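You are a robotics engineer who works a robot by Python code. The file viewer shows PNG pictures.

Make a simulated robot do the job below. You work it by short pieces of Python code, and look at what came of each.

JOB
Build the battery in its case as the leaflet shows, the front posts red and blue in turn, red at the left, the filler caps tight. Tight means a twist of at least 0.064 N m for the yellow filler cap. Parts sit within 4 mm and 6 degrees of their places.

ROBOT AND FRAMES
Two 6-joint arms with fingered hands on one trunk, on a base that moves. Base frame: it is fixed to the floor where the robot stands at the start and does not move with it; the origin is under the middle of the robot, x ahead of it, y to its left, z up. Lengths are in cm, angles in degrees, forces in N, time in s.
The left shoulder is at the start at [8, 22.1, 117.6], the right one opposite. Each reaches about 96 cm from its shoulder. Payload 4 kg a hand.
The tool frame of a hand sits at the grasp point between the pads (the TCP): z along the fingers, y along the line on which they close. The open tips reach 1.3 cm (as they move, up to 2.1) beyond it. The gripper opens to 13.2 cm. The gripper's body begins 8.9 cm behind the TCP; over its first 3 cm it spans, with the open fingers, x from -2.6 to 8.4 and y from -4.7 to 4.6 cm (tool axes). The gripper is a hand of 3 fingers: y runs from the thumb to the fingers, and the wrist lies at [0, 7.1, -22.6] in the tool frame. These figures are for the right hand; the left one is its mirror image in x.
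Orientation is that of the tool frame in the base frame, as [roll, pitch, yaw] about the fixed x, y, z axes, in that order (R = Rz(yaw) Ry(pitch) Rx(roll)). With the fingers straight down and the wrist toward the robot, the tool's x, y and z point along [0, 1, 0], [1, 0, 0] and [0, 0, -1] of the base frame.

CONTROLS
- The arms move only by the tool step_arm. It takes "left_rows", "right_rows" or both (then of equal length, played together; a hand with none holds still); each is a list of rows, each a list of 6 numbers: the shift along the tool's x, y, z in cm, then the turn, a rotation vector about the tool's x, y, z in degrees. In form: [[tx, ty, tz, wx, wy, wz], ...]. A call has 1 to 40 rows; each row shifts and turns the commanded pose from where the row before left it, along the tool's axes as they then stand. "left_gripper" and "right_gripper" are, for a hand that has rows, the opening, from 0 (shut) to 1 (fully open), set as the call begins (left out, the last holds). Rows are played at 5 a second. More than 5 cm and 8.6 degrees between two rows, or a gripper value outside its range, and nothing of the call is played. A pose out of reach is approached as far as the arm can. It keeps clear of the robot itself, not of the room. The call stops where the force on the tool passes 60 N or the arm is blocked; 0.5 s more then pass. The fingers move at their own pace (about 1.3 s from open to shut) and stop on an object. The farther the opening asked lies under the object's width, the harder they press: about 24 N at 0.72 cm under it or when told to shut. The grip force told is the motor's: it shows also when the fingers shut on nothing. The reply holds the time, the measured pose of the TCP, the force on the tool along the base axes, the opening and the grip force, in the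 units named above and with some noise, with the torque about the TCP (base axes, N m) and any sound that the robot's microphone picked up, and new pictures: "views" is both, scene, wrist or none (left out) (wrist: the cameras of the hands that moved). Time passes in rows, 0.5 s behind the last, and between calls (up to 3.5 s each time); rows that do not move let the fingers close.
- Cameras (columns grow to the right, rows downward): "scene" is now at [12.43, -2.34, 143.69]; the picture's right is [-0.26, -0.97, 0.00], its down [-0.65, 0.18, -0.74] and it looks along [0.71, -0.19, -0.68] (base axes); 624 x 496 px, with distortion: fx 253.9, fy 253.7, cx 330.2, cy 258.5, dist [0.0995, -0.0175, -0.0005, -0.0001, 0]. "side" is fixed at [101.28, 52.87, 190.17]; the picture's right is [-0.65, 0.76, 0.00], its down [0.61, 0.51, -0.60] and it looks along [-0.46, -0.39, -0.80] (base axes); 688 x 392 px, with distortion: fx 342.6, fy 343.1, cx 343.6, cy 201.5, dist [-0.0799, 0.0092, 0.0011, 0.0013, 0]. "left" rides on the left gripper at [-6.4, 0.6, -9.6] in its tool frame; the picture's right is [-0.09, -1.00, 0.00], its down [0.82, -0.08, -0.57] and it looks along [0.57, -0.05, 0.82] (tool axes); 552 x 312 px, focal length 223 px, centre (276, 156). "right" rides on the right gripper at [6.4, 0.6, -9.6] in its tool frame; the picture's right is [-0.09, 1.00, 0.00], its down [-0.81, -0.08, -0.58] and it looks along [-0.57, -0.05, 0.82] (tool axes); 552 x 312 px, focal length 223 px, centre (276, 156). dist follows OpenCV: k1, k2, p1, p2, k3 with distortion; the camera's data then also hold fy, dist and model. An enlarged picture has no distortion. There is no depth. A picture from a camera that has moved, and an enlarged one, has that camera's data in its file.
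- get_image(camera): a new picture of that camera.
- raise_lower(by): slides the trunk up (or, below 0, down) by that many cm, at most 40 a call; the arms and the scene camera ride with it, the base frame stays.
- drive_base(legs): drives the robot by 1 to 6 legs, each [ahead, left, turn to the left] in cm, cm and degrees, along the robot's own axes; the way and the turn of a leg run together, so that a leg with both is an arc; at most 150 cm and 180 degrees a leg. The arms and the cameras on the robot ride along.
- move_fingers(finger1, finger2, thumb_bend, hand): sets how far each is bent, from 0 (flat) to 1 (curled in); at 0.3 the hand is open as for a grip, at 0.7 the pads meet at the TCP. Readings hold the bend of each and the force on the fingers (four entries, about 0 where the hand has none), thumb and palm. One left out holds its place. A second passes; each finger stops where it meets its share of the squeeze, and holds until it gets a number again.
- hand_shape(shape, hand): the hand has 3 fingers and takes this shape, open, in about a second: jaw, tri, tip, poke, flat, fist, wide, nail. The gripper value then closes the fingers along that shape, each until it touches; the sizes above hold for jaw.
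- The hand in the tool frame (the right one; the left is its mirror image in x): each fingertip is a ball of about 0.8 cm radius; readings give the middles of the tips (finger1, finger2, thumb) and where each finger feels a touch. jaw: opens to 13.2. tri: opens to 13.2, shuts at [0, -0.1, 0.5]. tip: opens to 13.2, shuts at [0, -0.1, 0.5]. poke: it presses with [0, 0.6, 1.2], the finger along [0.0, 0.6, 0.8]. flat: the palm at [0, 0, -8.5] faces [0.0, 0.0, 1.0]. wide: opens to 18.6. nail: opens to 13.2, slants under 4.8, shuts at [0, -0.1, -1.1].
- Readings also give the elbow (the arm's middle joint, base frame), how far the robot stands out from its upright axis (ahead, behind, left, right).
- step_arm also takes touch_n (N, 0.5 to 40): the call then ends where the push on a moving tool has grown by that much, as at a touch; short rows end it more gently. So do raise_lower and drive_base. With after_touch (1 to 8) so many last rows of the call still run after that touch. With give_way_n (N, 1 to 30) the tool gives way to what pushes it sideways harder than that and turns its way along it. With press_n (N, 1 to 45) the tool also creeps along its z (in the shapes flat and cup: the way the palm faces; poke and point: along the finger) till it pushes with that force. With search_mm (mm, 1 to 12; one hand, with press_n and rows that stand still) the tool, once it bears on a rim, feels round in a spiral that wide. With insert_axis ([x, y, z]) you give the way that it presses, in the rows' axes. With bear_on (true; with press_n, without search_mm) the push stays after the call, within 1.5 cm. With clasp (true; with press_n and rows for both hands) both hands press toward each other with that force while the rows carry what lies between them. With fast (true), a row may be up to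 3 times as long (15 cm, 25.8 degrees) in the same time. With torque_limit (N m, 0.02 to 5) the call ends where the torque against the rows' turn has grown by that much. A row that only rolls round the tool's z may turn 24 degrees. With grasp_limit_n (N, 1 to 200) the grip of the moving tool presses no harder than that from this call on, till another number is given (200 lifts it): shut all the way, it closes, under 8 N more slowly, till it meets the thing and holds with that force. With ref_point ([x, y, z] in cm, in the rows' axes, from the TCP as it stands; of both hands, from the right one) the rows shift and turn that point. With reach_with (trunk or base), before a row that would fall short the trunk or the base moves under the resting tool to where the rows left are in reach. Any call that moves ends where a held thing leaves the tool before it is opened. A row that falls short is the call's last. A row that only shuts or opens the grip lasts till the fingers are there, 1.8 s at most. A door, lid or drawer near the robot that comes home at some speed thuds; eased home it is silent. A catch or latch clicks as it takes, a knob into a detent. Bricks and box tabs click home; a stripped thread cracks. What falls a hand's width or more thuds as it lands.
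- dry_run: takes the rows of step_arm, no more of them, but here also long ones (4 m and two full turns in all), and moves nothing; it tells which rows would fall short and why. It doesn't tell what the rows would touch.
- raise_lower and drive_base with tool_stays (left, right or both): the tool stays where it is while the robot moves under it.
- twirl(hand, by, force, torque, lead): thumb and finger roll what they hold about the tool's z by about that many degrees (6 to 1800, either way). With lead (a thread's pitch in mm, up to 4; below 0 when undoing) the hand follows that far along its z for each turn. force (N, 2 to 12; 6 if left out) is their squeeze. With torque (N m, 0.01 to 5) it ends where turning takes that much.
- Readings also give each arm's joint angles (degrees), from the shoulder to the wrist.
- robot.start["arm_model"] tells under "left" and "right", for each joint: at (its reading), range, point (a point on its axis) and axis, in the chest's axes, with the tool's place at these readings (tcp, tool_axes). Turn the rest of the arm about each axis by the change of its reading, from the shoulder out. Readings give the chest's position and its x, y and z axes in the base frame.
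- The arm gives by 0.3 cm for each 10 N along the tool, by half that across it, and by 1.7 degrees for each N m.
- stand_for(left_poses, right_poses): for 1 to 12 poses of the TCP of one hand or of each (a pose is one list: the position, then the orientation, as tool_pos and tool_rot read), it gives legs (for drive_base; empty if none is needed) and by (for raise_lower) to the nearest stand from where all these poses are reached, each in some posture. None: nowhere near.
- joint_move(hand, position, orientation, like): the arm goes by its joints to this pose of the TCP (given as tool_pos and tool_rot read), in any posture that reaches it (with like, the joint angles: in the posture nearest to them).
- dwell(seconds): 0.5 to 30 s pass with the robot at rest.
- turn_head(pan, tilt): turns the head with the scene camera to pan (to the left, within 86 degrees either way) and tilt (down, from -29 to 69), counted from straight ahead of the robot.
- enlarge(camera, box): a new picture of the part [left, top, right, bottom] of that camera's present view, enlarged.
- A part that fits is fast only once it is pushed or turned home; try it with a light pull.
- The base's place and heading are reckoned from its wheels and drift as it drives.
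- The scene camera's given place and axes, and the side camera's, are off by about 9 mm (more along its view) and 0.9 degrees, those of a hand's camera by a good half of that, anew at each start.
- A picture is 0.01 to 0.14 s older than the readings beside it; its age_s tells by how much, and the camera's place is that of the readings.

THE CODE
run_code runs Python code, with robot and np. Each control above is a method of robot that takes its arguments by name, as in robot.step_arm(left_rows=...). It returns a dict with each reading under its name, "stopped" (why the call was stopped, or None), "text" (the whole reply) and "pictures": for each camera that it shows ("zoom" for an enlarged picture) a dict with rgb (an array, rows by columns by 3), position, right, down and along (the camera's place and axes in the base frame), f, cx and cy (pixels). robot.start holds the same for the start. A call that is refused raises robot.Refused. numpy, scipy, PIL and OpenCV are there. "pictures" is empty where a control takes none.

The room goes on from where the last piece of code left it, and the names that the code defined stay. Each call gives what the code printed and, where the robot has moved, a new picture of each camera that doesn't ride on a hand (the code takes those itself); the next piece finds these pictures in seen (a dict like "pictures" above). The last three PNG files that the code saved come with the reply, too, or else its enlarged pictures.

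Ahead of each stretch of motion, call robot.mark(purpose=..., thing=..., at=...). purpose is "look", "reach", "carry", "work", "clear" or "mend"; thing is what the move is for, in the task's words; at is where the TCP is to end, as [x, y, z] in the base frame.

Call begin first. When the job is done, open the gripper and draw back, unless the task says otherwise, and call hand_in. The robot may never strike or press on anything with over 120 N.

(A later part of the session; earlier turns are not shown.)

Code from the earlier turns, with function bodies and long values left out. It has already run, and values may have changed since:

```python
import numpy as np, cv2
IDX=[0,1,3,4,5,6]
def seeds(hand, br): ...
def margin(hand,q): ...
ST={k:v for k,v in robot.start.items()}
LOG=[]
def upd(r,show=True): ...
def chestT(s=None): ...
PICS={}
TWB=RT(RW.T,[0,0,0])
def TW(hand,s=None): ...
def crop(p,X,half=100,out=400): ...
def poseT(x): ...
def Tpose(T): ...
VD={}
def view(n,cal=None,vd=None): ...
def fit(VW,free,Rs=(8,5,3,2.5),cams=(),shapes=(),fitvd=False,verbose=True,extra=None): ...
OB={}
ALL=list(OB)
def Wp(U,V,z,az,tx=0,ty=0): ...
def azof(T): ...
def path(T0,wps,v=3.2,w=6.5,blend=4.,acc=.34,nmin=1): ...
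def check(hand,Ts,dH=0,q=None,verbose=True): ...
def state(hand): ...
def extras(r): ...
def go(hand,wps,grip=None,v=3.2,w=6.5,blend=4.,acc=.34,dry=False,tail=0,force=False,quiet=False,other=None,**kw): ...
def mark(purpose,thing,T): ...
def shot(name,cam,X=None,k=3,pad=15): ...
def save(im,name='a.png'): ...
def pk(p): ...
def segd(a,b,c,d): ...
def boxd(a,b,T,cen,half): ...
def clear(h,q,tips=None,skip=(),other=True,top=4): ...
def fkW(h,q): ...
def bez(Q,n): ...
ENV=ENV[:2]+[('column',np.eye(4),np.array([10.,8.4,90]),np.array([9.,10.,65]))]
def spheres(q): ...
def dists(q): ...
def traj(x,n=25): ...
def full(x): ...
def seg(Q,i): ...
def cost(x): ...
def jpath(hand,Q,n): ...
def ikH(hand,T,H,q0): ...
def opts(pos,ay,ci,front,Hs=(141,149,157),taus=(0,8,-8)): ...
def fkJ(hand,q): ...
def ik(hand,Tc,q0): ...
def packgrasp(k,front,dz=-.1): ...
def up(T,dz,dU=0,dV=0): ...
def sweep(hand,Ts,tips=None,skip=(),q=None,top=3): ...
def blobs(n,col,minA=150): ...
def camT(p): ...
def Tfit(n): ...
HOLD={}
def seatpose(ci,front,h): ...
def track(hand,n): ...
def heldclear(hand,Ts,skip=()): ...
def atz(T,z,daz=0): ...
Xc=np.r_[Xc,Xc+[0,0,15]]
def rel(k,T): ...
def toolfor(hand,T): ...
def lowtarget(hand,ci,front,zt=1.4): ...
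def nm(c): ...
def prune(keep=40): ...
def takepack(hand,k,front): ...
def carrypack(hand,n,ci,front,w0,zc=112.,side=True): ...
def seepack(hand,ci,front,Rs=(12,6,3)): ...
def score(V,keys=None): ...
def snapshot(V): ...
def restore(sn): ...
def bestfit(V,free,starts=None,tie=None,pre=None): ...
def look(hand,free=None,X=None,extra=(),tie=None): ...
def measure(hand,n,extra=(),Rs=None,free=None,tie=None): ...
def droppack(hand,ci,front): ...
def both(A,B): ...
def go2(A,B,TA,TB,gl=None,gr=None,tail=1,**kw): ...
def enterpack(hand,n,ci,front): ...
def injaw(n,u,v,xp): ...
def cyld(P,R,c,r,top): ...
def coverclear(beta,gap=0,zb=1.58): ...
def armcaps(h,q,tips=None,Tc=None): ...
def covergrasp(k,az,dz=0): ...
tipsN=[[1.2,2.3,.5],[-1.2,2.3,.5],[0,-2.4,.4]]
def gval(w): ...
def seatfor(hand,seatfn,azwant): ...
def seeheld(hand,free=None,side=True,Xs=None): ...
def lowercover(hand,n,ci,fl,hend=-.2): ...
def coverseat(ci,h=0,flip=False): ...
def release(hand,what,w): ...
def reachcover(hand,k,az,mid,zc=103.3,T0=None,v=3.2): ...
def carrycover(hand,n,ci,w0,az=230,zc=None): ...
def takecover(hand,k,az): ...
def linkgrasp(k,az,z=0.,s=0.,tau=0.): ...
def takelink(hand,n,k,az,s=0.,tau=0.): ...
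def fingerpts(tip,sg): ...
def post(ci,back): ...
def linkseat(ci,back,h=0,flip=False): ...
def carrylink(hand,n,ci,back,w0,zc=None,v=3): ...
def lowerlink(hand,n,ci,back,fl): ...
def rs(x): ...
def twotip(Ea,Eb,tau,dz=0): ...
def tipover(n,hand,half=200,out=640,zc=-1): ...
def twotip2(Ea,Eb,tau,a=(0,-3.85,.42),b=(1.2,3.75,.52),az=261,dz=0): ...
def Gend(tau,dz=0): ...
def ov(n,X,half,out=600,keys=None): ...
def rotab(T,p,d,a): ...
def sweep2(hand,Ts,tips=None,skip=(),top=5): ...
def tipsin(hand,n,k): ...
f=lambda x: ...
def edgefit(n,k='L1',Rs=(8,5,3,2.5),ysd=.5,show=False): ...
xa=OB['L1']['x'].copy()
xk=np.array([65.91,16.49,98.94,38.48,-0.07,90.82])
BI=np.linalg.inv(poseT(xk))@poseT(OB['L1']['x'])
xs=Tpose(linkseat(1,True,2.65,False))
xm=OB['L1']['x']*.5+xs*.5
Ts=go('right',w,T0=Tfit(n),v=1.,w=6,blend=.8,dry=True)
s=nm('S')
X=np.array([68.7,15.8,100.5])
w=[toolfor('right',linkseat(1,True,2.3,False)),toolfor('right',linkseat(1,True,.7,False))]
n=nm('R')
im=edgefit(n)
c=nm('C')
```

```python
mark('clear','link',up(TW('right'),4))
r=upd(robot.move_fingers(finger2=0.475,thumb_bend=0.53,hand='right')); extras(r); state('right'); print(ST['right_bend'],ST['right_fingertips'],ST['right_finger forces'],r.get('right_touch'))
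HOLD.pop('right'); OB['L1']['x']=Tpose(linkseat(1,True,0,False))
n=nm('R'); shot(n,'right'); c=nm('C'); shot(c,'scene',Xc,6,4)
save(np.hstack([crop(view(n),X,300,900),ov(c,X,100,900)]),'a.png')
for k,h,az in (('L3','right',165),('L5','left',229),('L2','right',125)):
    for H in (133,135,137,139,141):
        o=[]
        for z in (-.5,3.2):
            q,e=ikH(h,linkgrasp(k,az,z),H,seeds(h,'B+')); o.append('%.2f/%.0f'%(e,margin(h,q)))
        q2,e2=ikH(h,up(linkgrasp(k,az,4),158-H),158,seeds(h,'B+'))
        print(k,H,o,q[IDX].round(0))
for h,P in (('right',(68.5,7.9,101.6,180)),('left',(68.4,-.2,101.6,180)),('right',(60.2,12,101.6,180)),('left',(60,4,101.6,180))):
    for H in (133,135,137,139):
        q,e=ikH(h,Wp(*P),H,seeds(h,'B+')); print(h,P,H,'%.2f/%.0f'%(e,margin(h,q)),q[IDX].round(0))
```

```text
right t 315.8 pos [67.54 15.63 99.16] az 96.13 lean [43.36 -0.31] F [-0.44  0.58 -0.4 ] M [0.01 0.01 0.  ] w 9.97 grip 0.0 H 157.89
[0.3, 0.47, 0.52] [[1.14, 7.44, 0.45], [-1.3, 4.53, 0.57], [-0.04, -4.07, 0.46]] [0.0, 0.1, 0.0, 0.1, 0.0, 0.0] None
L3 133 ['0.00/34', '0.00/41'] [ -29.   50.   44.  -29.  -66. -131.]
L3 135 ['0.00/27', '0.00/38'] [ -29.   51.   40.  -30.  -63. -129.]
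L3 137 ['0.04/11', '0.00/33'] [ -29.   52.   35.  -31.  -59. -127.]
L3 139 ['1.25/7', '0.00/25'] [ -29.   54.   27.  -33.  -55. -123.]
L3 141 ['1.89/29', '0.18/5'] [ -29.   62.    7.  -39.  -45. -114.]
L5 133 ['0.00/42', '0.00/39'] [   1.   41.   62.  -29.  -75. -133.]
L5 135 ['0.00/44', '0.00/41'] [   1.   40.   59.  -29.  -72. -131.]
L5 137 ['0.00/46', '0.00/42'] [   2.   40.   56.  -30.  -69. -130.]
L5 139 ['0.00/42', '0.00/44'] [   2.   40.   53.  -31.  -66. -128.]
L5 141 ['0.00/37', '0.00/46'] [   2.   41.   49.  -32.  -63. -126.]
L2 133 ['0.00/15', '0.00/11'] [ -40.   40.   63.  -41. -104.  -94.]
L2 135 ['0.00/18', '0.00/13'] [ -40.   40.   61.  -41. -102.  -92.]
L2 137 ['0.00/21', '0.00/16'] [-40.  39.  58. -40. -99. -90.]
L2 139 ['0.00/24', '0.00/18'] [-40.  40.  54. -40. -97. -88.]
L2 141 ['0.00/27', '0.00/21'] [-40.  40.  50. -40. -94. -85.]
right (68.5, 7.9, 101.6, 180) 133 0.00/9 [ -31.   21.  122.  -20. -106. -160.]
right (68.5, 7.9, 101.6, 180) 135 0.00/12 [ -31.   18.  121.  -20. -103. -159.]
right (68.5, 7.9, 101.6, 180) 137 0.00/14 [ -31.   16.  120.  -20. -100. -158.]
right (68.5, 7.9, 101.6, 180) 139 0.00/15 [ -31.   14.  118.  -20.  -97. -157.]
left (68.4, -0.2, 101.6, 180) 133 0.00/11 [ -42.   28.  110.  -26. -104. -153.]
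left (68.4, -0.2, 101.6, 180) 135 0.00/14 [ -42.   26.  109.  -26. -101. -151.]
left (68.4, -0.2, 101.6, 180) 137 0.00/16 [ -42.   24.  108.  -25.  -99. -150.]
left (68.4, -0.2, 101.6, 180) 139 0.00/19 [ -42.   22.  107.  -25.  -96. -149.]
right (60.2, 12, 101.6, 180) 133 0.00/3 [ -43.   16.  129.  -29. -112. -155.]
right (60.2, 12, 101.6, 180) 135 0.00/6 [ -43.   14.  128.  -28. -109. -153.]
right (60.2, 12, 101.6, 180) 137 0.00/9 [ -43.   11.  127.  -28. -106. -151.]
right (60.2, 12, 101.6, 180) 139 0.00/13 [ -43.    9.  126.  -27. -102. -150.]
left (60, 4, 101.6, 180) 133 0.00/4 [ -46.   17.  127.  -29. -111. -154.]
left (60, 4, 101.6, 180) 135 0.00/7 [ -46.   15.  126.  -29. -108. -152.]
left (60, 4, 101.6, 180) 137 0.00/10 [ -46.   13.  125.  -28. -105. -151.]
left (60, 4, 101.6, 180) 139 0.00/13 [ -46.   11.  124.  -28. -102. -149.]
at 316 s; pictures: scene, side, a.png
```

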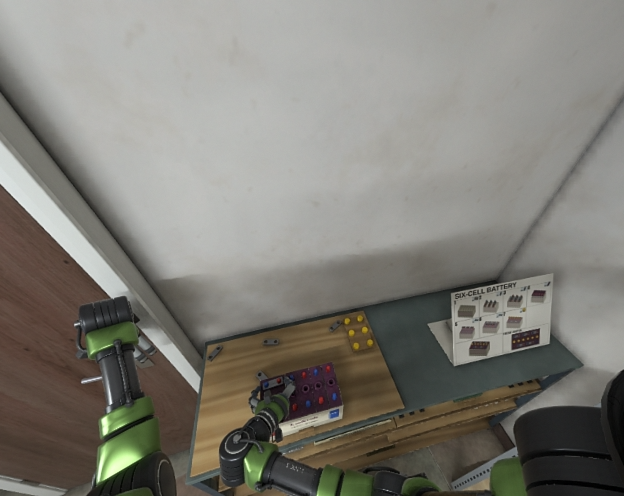

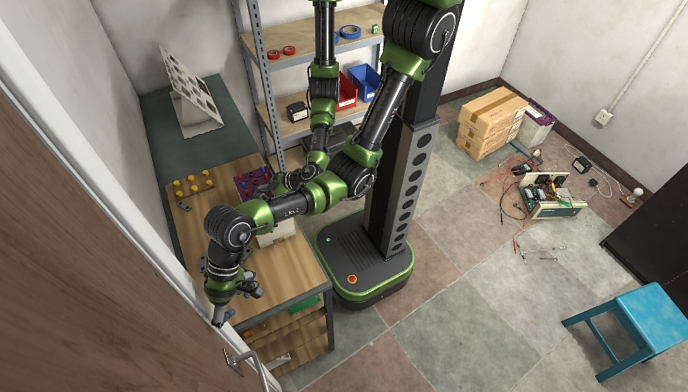

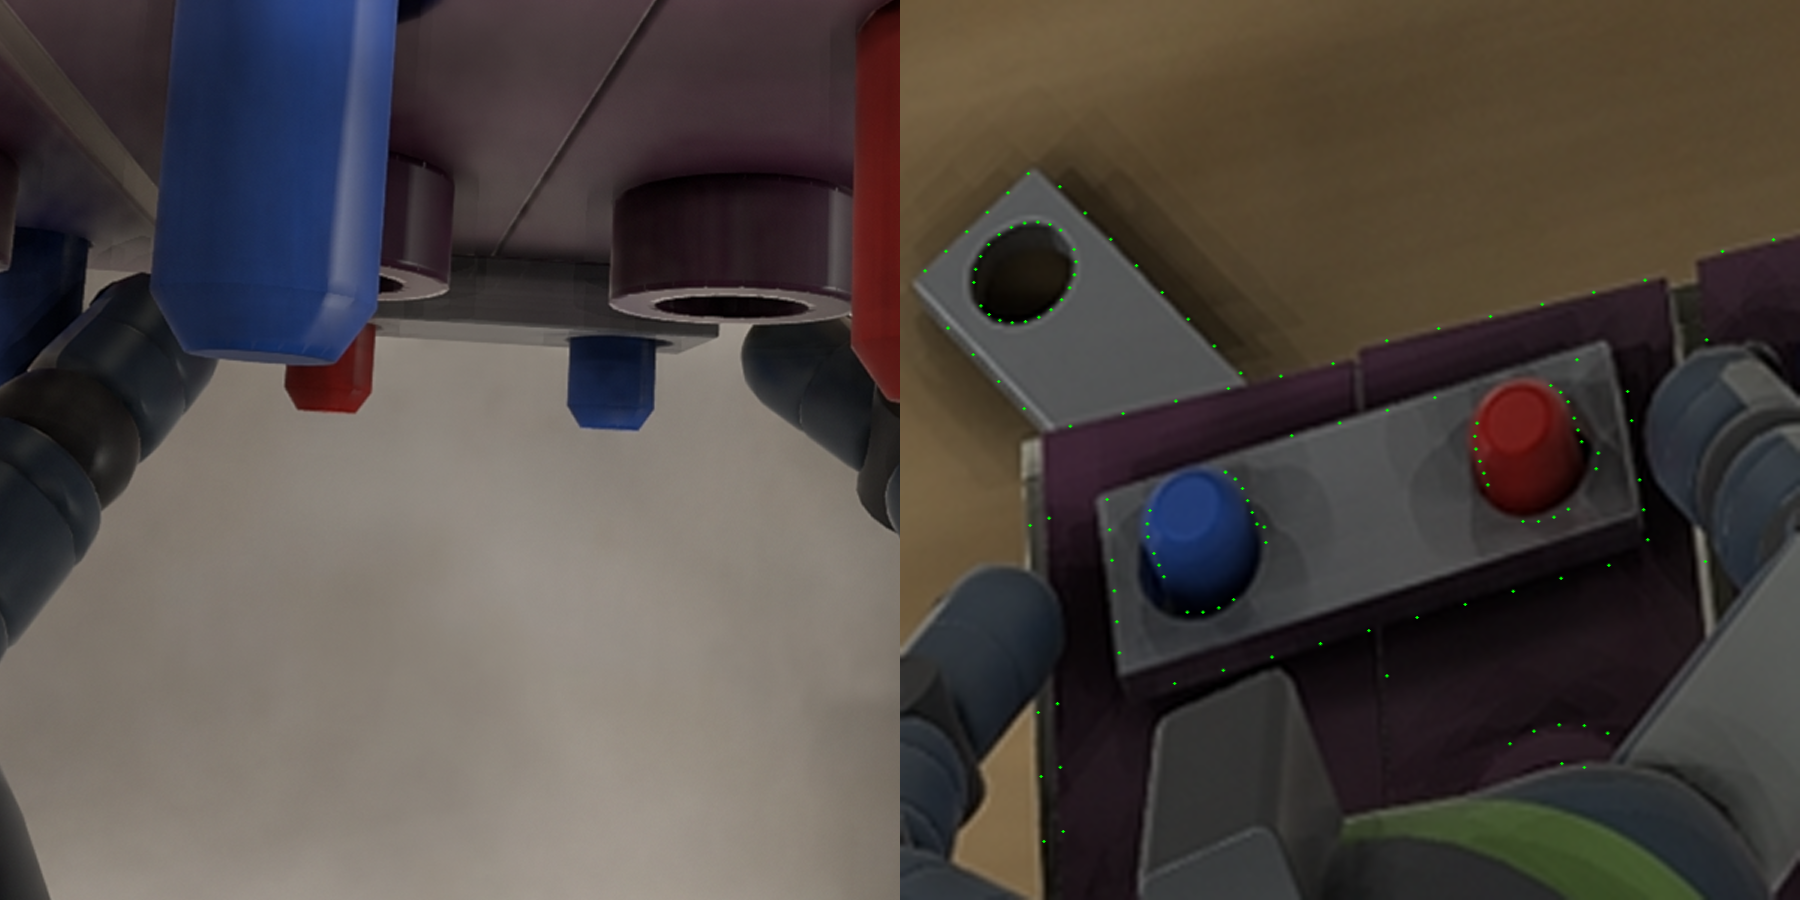

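```python
state('left'); state('right')
TL0,TR0=TW('left'),TW('right')
HR=linkgrasp('L3',165,3.2); HL=linkgrasp('L5',229,3.2); print(Tpose(HR),Tpose(HL),azof(HR),azof(HL))
A=path(TL0,[up(atz(HL,116),0,-2,1.5)],v=3.2,w=6)
B=path(TR0,[up(TR0,4.0),up(atz(HR,115),0,-1.5,0)],v=3.0,w=7,blend=2.5,acc=.3)
A=[TL0]*6+A
print(len(A),len(B)); check('left',A); check('right',B); both(A,B)
sweep2('right',B,None,skip=()); sweep2('left',A)
```

```text
left t 315.8 pos [ 82.05  49.17 112.94] az 221.90 lean [ 0.07 -0.07] F [-0.68 -0.47  0.5 ] M [-0.01  0.02 -0.02] w 3.29 grip 0.1 H 157.89
right t 315.8 pos [67.54 15.63 99.16] az 96.13 lean [43.36 -0.31] F [-0.44  0.58 -0.4 ] M [0.01 0.01 0.  ] w 9.97 grip 0.0 H 157.89
[  91.02   16.71   88.45 -180.      0.   -104.7 ] [ 92.45  38.3   88.45 180.     0.   -41.36] 165.29672411257866 228.64135648484609
13 15
  check left n 13 err 0.00@10 margin 16.9 elbow z 126 step 4 end [   3.   38.   72.  -27.  -80. -138.]
  check right n 15 err 0.00@9 margin 15.1 elbow z 121 step 10 end [ -29.   47.   54.  -28.  -72. -133.]
  arms (np.float64(4.7), 'upper', 'wrist', 2)
  clear [(0.1, 'f2', 'P3', 0), (0.8, 'f2', 'L1', 0), (0.8, 'f2', 'P1', 0), (1.1, 'f1', 'C1', 0), (1.1, 'f1', 'P2', 0)]
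  clear [(3.2, 'g2', 'wall', 12)]
at 316 s; pictures: none, as the robot has not moved
```

```python
mark('reach','link',HR)
r=go2(A,B,TL0,TR0,tail=0,grasp_limit_n=5)
r=upd(robot.hand_shape(shape='nail',hand='right')); extras(r)
r=upd(robot.raise_lower(by=-22.4)); extras(r); state('left'); state('right')
n=look('right',{'L3':[0,1,5]}); nl=look('left',{'L5':[0,1,5]}); print(OB['L3']['x'],OB['L5']['x'])
save(np.hstack([cv2.resize(PICS[n]['rgb'],None,fx=.55,fy=.55),cv2.resize(PICS[nl]['rgb'],None,fx=.55,fy=.55)]),'a.png')
```

```text
STOPPED: stopped in row 12 (left hand): the force on the tool passed its limit at 66 N (the readings are from after the stop); the commanded pose is now the measured one
  > stops so far: 1, the hardest at 66 N
left t 319.5 pos [ 84.33  46.1  113.47] az 232.96 lean [ 1.61 -2.34] F [-6.29  6.9   2.1 ] M [-0.31 -0.37  0.51] w 3.19 grip 0.1 H 158.00
right t 319.5 pos [ 81.69  16.8  110.87] az 142.99 lean [16.16  6.64] F [-0.48  0.14 -0.3 ] M [-0.    0.03 -0.03] w 9.97 grip 0.0 H 158.00
  > stops so far: 1, the hardest at 66 N
  > stops so far: 1, the hardest at 66 N
left t 323.9 pos [84.23 46.3  91.29] az 232.07 lean [ 1.31 -1.9 ] F [-5.05  3.95  3.3 ] M [-0.08 -0.41  0.38] w 3.18 grip 0.0 H 135.49
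right t 323.9 pos [81.68 16.74 88.64] az 143.02 lean [16.08  6.7 ] F [0.63 0.03 0.3 ] M [0.03 0.06 0.  ] w 13.16 grip 0.0 H 135.49
R121 score 167 vd [-0.2  -0.03  0.1   0.04 -0.15 -0.01] [('R121', 'L3', 75, 0.25)]
L122 score 71 vd [ 0.01 -0.02 -0.   -0.    0.01  0.02] [('L122', 'L5', 77, 0.15)]
[  91.05   16.71   85.26    0.      0.   -104.77] [ 92.51  38.33  85.25   0.     0.   -41.33]
at 324 s; hardest force stop 66 N; pictures: scene, side, a.png
```

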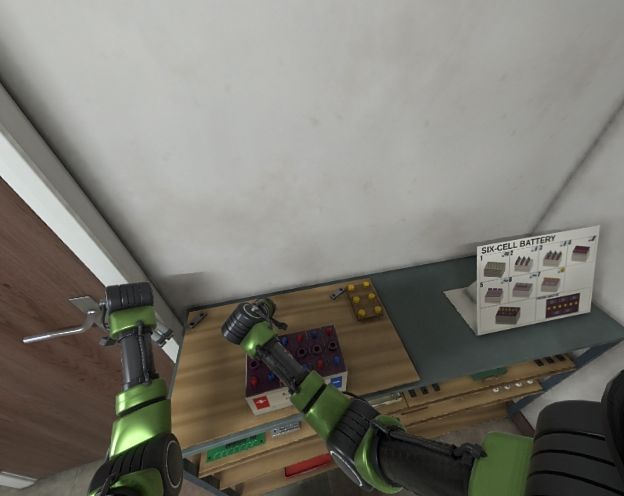

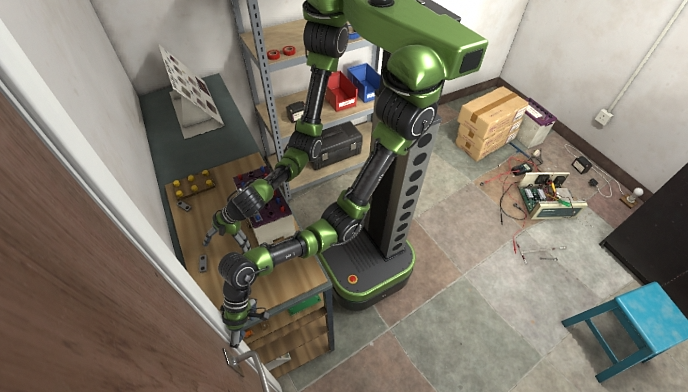

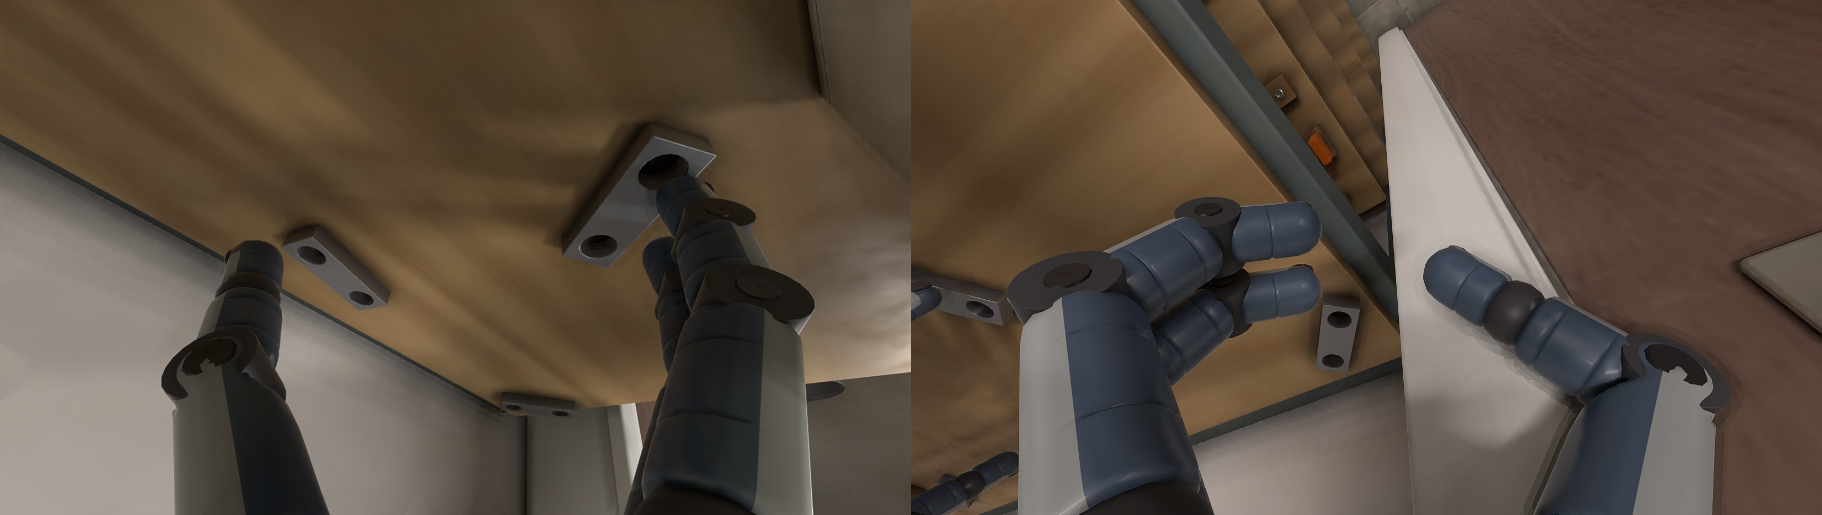

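```python
print(ST['left_finger forces'],ST.get('left_touch'),ST['right_finger forces'],ST['left_fingertips'])
for L in LOG[-3:]: print(L['t'],L['left_finger forces'],L.get('left_touch'),L['right_finger forces'],L['right_wrist_force'])
c=nm('C'); shot(c,'scene',np.array([[80,70,85],[100,30,85],[60,30,85],[90,60,135],[60,-25,85],[99,-25,85.]]),3,4)
s=nm('S'); shot(s,'side',np.array([[80,60,85],[100,30,85],[55,30,85],[90,50,135],[55,-25,85],[99,-25,85.]]),3,4)
save(PICS[c]['rgb'],'a.png'); save(PICS[s]['rgb'],'b.png'); save(PICS[nl]['rgb'],'c.png')
```

```text
[0.1, 0.1, 0.0, 0.0, 6.6, 0.0] [None, None, [0.9, -5.4, -6.15]] [0.9, 0.0, 0.0, 0.0, 0.1, 0.1] [[-1.17, 2.37, -1.08], [1.16, 2.39, -1.09], [0.1, -2.48, -1.2]]
319.5 [0.1, 0.0, 0.1, 0.0, 9.1, 0.3] [None, None, [0.82, -5.29, -4.0]] [0.0, 0.0, 0.0, 0.0, 0.0, 0.0] [-0.4, 0.3, -0.3]
320.4 [0.1, 0.0, 0.1, 0.0, 5.9, 0.1] [None, None, [0.91, -5.14, -6.21]] [0.0, 0.0, 0.1, 0.0, 0.1, 0.1] [0.2, -0.1, -0.5]
323.9 [0.1, 0.1, 0.0, 0.0, 6.6, 0.0] [None, None, [0.9, -5.4, -6.15]] [0.9, 0.0, 0.0, 0.0, 0.1, 0.1] [0.6, -0.2, 0.3]
at 324 s; pictures: a.png, b.png, c.png
```

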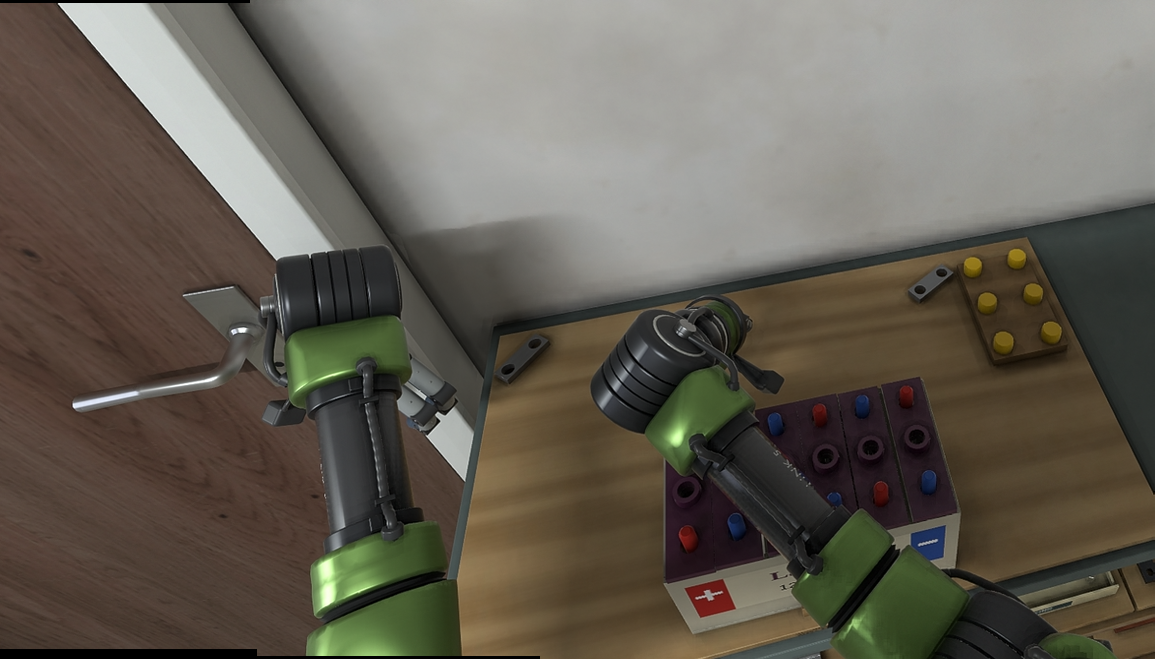

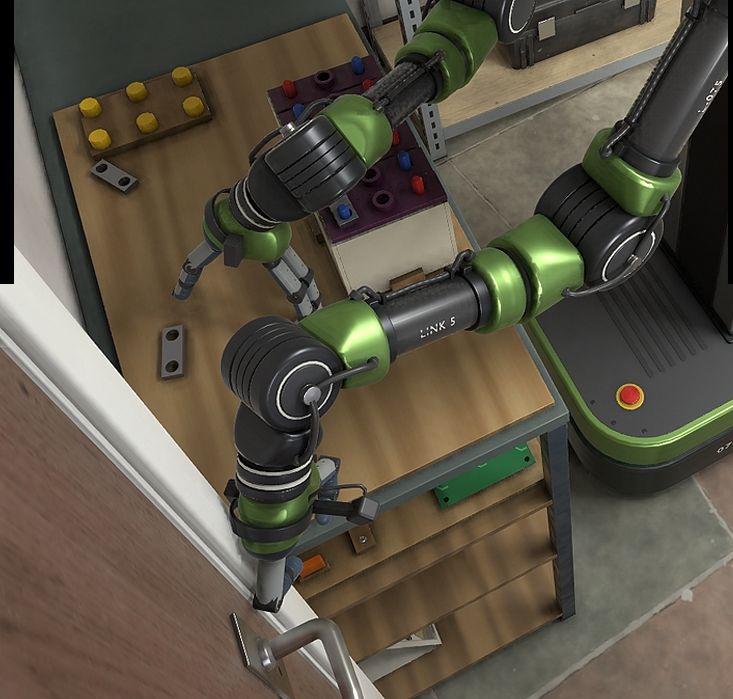

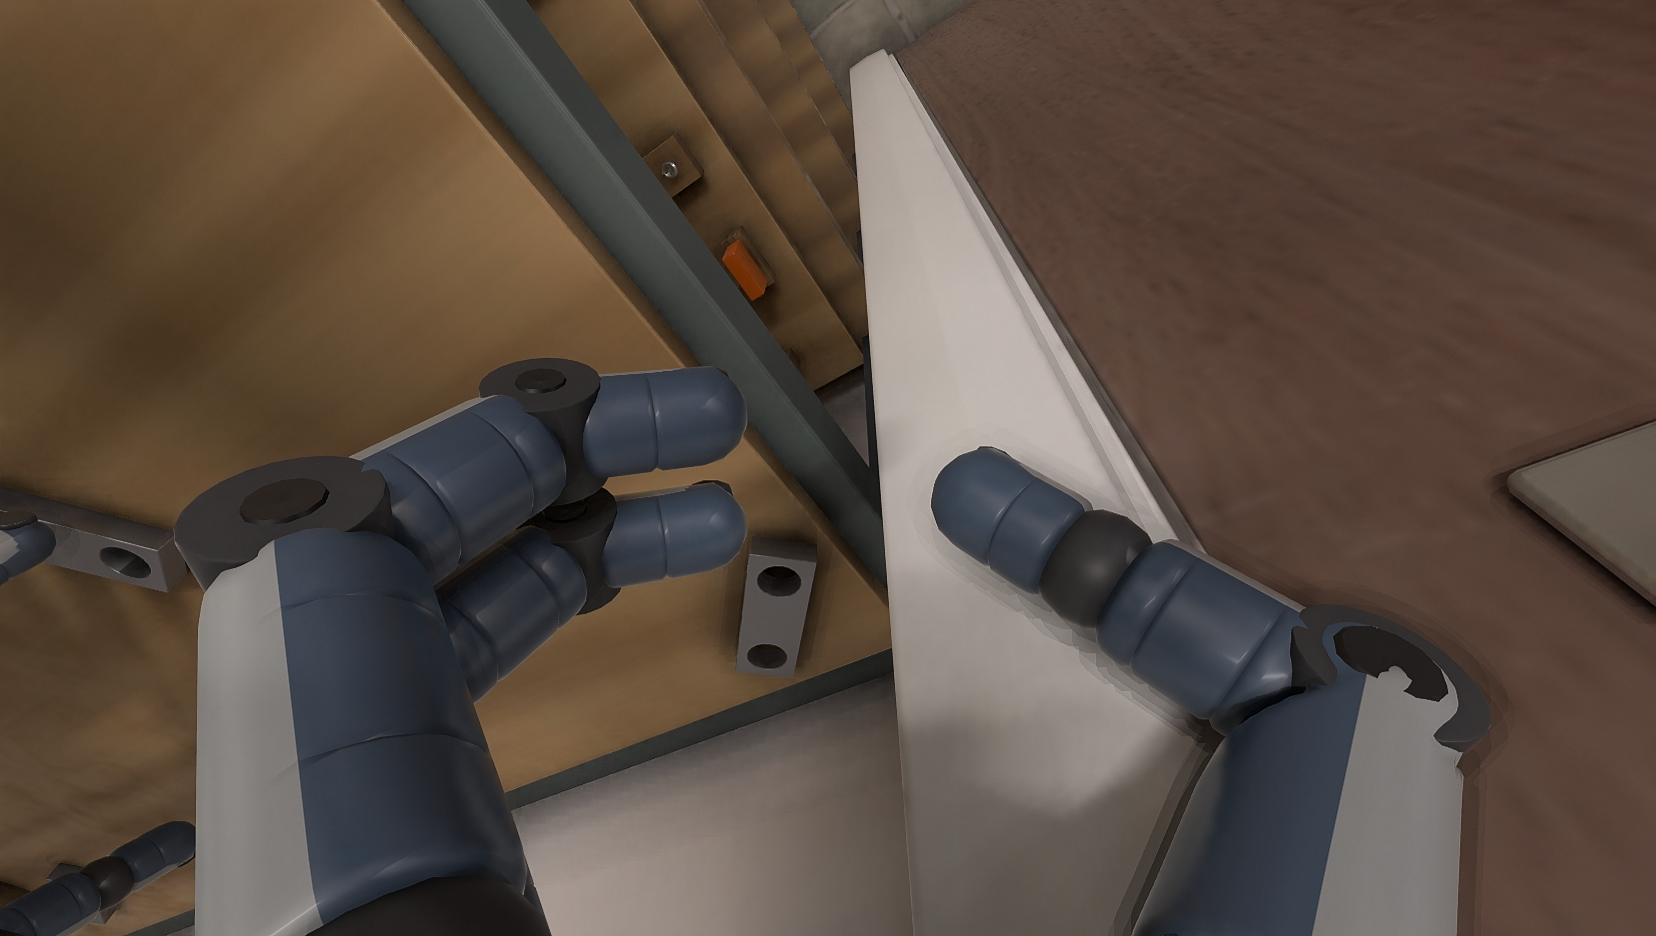

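```python
def rayW(n,uv):
    p=view(n); d=p['right']*(uv[0]-p['cx'])/p['f']+p['down']*(uv[1]-p['cy'])/p['f']+p['along']; return p['position'],d/np.linalg.norm(d)
def vline(obs):
    A_=[];b_=[]
    for n_,uv in obs:
        o,d=rayW(n_,uv); nn=np.array([-d[1],d[0]]); nn/=np.linalg.norm(nn); A_.append(nn); b_.append(nn@o[:2])
    x,res_,_,_=np.linalg.lstsq(np.array(A_),np.array(b_),rcond=None); return x,np.array(A_)@x-b_
print('e1',vline([(nl,(880,480)),(nl,(910,900)),(c,(160,8)),(c,(345,258))]))
print('e2',vline([(nl,(1050,315)),(nl,(1195,540)),(c,(62,6)),(c,(265,255))]))
for uv in ((230,6),(395,238),(490,368)):
    o,d=rayW(c,uv); t=(99.2-o[0])/d[0]; print('e3 on wall',o+t*d)
o,d=rayW(nl,(851,72)); print('foot',o+d*(0-o[2])/d[2]); o,d=rayW(nl,(890,50)); print('foot',o+d*(0-o[2])/d[2])
for uv in ((900,52),(975,2)):
    o,d=rayW(nl,uv); print('door foot',o+d*(0.8-o[2])/d[2])
x2=OB['L2']['x'].copy(); xc=OB['case']['x'].copy()
bestfit({m:ALL for m in (n,c,s)},{'L2':[0,1,5],'case':[0,1,5],'L1':[0,1,2,5]}); print(x2,OB['L2']['x'],xc,OB['case']['x'],OB['L1']['x'],VD[c],VD[s])
print(tipsin('right',n,'L2')); print(clear('right',np.array(ST['right_joint angles']),top=6))
```

```text
e1 (array([88.2 , 45.03]), array([-0.01,  0.01,  0.11, -0.11]))
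e2 (array([89.  , 50.93]), array([ 0.07, -0.07,  0.25, -0.24]))
e3 on wall [ 99.2   47.46 129.88]
e3 on wall [ 99.2   46.87 101.6 ]
e3 on wall [99.2  46.07 76.5 ]
foot [88.24 45.25  0.  ]
foot [88.83 50.77  0.  ]
door foot [89.62 51.74  0.8 ]
door foot [89.95 62.08  0.8 ]
R121 score 1466 vd [-0.16 -0.02  0.07  0.08 -0.22  0.02] [('R121', 'L2', 53, 0.19), ('R121', 'case', 4, 0.25), ('C123', 'case', 56, 0.29), ('S124', 'case', 17, 0.24), ('S124', 'L1', 14, 0.3)]
[77.24 20.52 85.25  0.    0.   34.53] [77.2  20.56 85.25  0.    0.   34.55] [64.39  7.88 85.25  0.    0.   -1.08] [64.42  7.91 85.25  0.    0.   -0.66] [68.6  15.37 97.57  0.    0.   91.62] [-0.   -0.03  0.02  0.01  0.02  0.02] [-0.02 -0.02  0.02  0.02 -0.01 -0.03]
[[ -1.67   0.79   1.46]
 [  0.46   1.44   2.01]
 [  3.97 -12.79   4.17]]
[(-0.1, 'f0', 'L2'), (0.6, 'f1', 'L2'), (0.8, 'f0', 'table'), (0.9, 'cam', 'case'), (1.0, 'cam', 'C3'), (1.2, 'cam', 'case')]
at 324 s; pictures: none, as the robot has not moved
```

```python
OB['L1']['x']=Tpose(linkseat(1,True,0,False)); OB['case']['x']=np.array([64.40,7.89,85.25,0,0,-0.9])
ENV.append(('wall',np.eye(4),np.array([94.1,122.5,100.]),np.array([5.9,77.5,100.])))
ENV.append(('handle',np.eye(4),np.array([86.,63.,102.]),np.array([4.,9.,3.])))
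_upd0=upd
def upd(r,show=True):
    for h in('left','right'): ST[h+'_touch']=None
    _upd0(r,show); s_=r.get('stopped') or ''
    if 'passed its limit' in s_ or 'blocked' in s_ or 'left the tool' in s_: state('left'); state('right'); raise RuntimeError(s_)
    return r
def sweep3(hand,Ts,tips=None,skip=(),top=6,q=None):
    q=np.array(ST[hand+'_joint angles'] if q is None else q); Ci=np.linalg.inv(TWB@chestT()); best={}
    for i,T in enumerate(Ts):
        q,e=ik(hand,Ci@T,q)
        for d,a,b in clear(hand,q,tips,skip,other=False,top=10):
            if d<best.get((a,b),(99,))[0]: best[(a,b)]=(d,a,b,i)
    print('  clear',sorted(best.values())[:top]); return q
print('now',clear('left',np.array(ST['left_joint angles']),other=False,top=5))
TL0,TR0=TW('left'),TW('right'); HR=linkgrasp('L3',165,3.0)
A=path(TL0,[up(TL0,0,-2.5,.3),Wp(82,37,91,229)],v=2.,w=4,blend=1.5); sweep3('left',A[2:])
B=path(TR0,[up(TR0,1.6,1.5),HR],v=2.,w=5,blend=2.); check('right',B); sweep3('right',B[1:],skip=('L3',)); sweep3('right',B[-3:],tipsN,skip=('L3',)); print(len(A),len(B)); both(A,B)
print(tipsN)
for s_ in (0,.4):
    q,e=ikH('left',linkgrasp('L5',229,-.4,s_),135.5,seeds('left','B+')); print(s_,clear('left',q,ST['left_fingertips'],skip=('L5',),other=False,top=10))
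```

```text
now [(-0.7, 'g2', 'wall'), (-0.7, 'm2', 'wall'), (-0.1, 'body', 'wall'), (0.6, 'f2', 'wall'), (0.7, 'wrist', 'wall')]
  clear [(1.2, 'g2', 'wall', 2), (1.2, 'm2', 'wall', 2), (2.0, 'body', 'wall', 0), (2.7, 'f2', 'wall', 1), (3.0, 'wrist', 'wall', 0), (6.0, 'f0', 'table', 4)]
  check right n 9 err 0.00@5 margin 37.4 elbow z 103 step 8 end [ -28.   50.   41.  -30.  -63. -129.]
  clear [(-0.3, 'm2', 'wall', 7), (-0.1, 'f2', 'wall', 7), (0.8, 'g2', 'wall', 7), (1.0, 'f0', 'L2', 0), (1.4, 'f1', 'L2', 2), (1.7, 'f0', 'table', 6)]
  clear [(1.7, 'f0', 'table', 1), (1.7, 'f1', 'table', 2), (1.8, 'f2', 'table', 2), (1.8, 'g2', 'wall', 2), (1.9, 'm2', 'wall', 2), (3.2, 'm0', 'table', 1)]
8 9
  arms (np.float64(3.8), 'wrist', 'wrist', 7)
[[1.2, 2.3, 0.5], [-1.2, 2.3, 0.5], [0, -2.4, 0.4]]
0 [(-0.2, 'f0', 'table'), (-0.2, 'f1', 'table'), (-0.1, 'f2', 'table'), (0.2, 'g2', 'wall'), (0.2, 'm2', 'wall'), (0.4, 'cam', 'wall'), (0.8, 'm0', 'table'), (0.8, 'm1', 'table'), (0.9, 'm2', 'table'), (1.4, 'body', 'wall')]
0.4 [(-0.2, 'f0', 'table'), (-0.2, 'f1', 'table'), (-0.1, 'f2', 'table'), (0.4, 'cam', 'wall'), (0.5, 'g2', 'wall'), (0.5, 'm2', 'wall'), (0.8, 'm0', 'table'), (0.8, 'm1', 'table'), (0.9, 'm2', 'table'), (1.1, 'g2', 'wall')]
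at 324 s; pictures: none, as the robot has not moved
```

```python
B=path(TR0,[up(TR0,1.6,1.5),HR],v=1.4,w=4,blend=2.); A=path(TL0,[up(TL0,0,-2.5,.3),Wp(82,38,90.5,229)],v=1.6,w=4,blend=1.5); print(len(A),len(B)); both(A,B)
mark('reach','link',HR)
r=go2(A,B,TL0,TR0,gr=gval(3.3),tail=1,grasp_limit_n=30,touch_n=15); print(ST['right_fingertips'],ST['right_bend'])
n=look('right',{'L3':[0,1,5]}); print(OB['L3']['x'],Tpose(np.linalg.inv(linkgrasp('L3',165,0))@Tfit(n)))
nl=nm('L'); Xr=(TW('right')@[0,0,-1,1])[:3]; shot(nl,'left',[Xr+[4,4,3],Xr-[4,4,4],Xr+[4,-4,3],Xr+[-4,4,-4]],6,10)
save(np.hstack([ov(n,OB['L3']['x'][:3]+[0,0,1.5],330,900),crop(view(nl),Xr,260,900)]),'a.png')
```

```text
9 11
  arms (np.float64(4.3), 'wrist', 'wrist', 8)
  > stops so far: 1, the hardest at 66 N
left t 329.6 pos [82.03 37.92 90.35] az 228.60 lean [-0.7  -0.19] F [-0.87  0.31  0.2 ] M [ 0.04 -0.    0.  ] w 3.19 grip 0.0 H 135.47
right t 329.6 pos [91.19 16.79 88.02] az 165.20 lean [ 0.19 -0.05] F [ 0.71 -1.01  0.9 ] M [ 0.   -0.01 -0.02] w 3.35 grip 0.1 H 135.47
[[1.17, 2.54, -1.11], [-1.19, 2.5, -1.06], [-0.01, -2.6, -1.16]] [0.64, 0.65, 0.48]
R125 score 138 vd [-0.13  0.05  0.   -0.07 -0.14  0.04] [('R125', 'L3', 75, 0.18)]
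[  91.11   16.7    85.26    0.      0.   -104.71] [-0.05 -0.21 -2.77  0.04  0.05 -0.06]
at 330 s; pictures: scene, side, a.png
```

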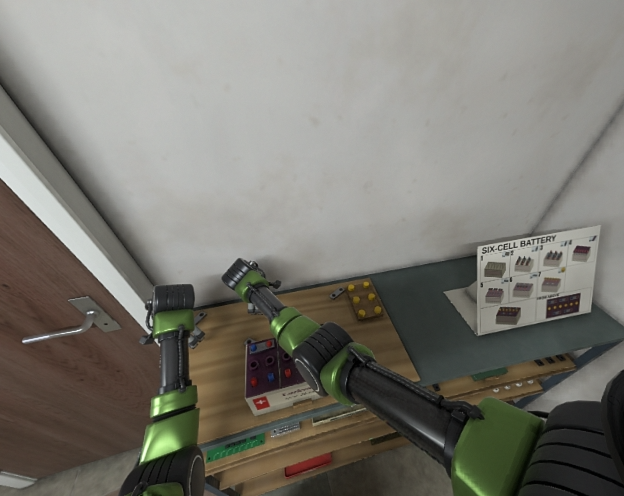

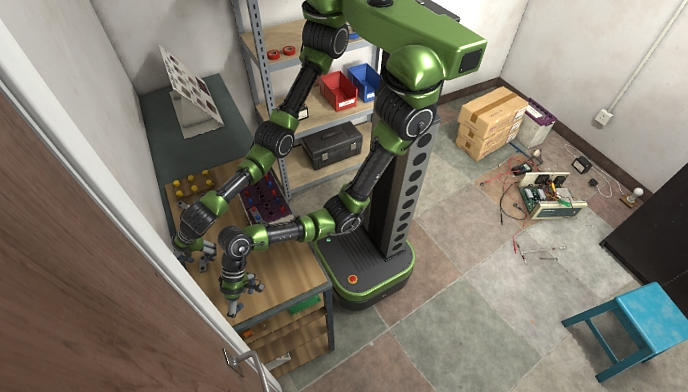

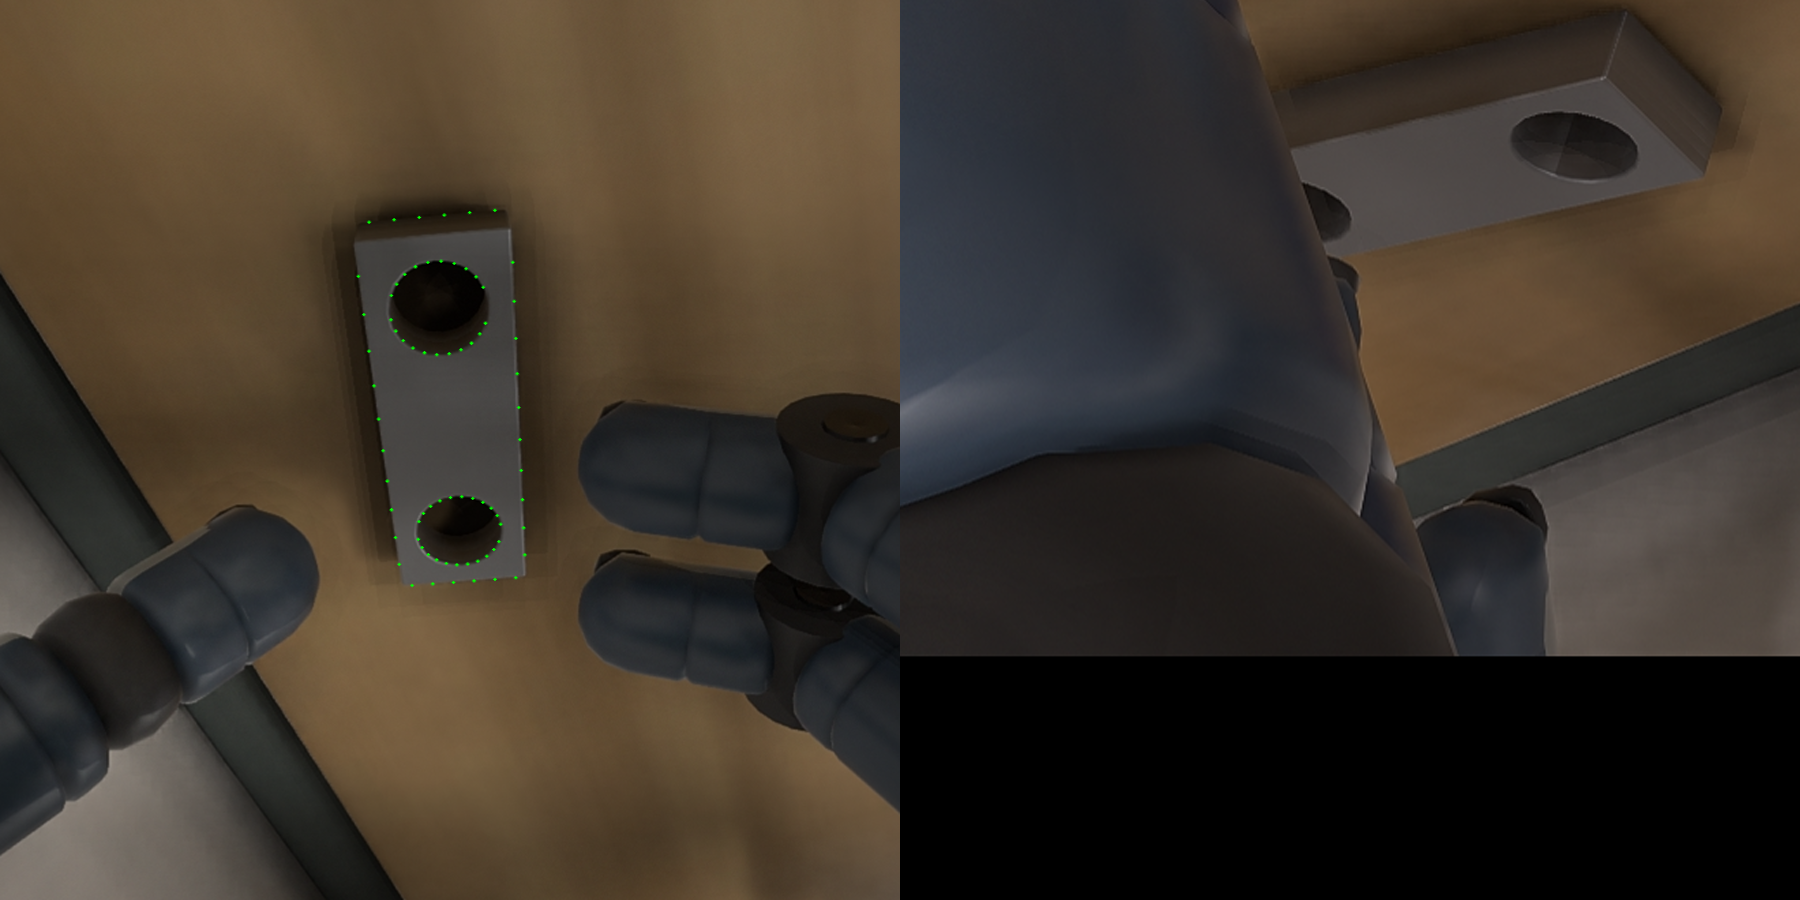

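```python
def tp(hand):
    t=np.array(ST[hand+'_fingertips']); tc=ST.get(hand+'_touch') or [None]*3; ff=ST[hand+'_finger forces']
    print('  tips',t.round(2).tolist(),'ff',[ff[0],ff[1],ff[4]],'touch-off',[None if c is None else (np.array(c)-t[i]).round(2).tolist() for i,c in enumerate(tc)])
def extras(r):
    for l in r['text'].split('\n'):
        k=l.split(':')[0]
        if not(k.startswith(('left_','right_','chest','head','robot x','stands','trunk','stops so far')) or k=='t') and l.strip(): print('  >',l)
G=linkgrasp('L3',165,-.8); h=Tfit(n)[2,3]-G[2,3]
go('right',[up(G,h-.4),G],T0=Tfit(n),v=.45,blend=.3,touch_n=3,quiet=True); tp('right')
n=look('right',{'L3':[0,1,2,5]}); print(OB['L3']['x'],Tpose(Tfit(n))); print(tipsin('right',n,'L3'))
nl=nm('L'); Xr=(TW('right')@[0,0,-1,1])[:3]; shot(nl,'left',[Xr+[4,4,3],Xr-[4,4,4],Xr+[4,-4,3],Xr+[-4,4,-4]],6,10)
save(np.hstack([ov(n,OB['L3']['x'][:3]+[0,0,.5],300,900),crop(view(nl),Xr,260,900)]),'a.png')
```

```text
STOPPED: stopped in row 10 (right hand): the force on the tool changed by as much as was asked; the commanded pose now lies on the row's line, as far along as the tool got
  > right joints allow a turn about the tool's z of: [10.0, -30.0]
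  > stopped in row 10 (right hand): the force on the tool changed by as much as was asked; the commanded pose now lies on the row's line, as far along as the tool got
right t 332.4 pos [91.1  16.73 84.78] az 165.20 lean [ 0.29 -0.08] F [ 0.09 -1.36  2.5 ] M [-0.04 -0.07 -0.06] w 3.33 grip 0.0 H 135.47
  tips [[1.17, 2.54, -1.11], [-1.19, 2.5, -1.06], [0.03, -2.53, -1.14]] ff [0.0, 0.0, 2.1] touch-off [None, None, [0.01, -0.03, 0.94]]
R127 score 84 vd [ 0.04 -0.    0.03  0.07  0.03  0.02] [('R127', 'L3', 75, 0.17)]
[  90.92   16.76   85.34    0.      0.   -104.58] [  90.92   16.73   84.89 -179.89   -0.02 -104.59]
[[ 1.2  -2.54  0.66]
 [-1.16 -2.5   0.61]
 [ 0.06  2.53  0.7 ]]
at 332 s; pictures: scene, side, a.png
```

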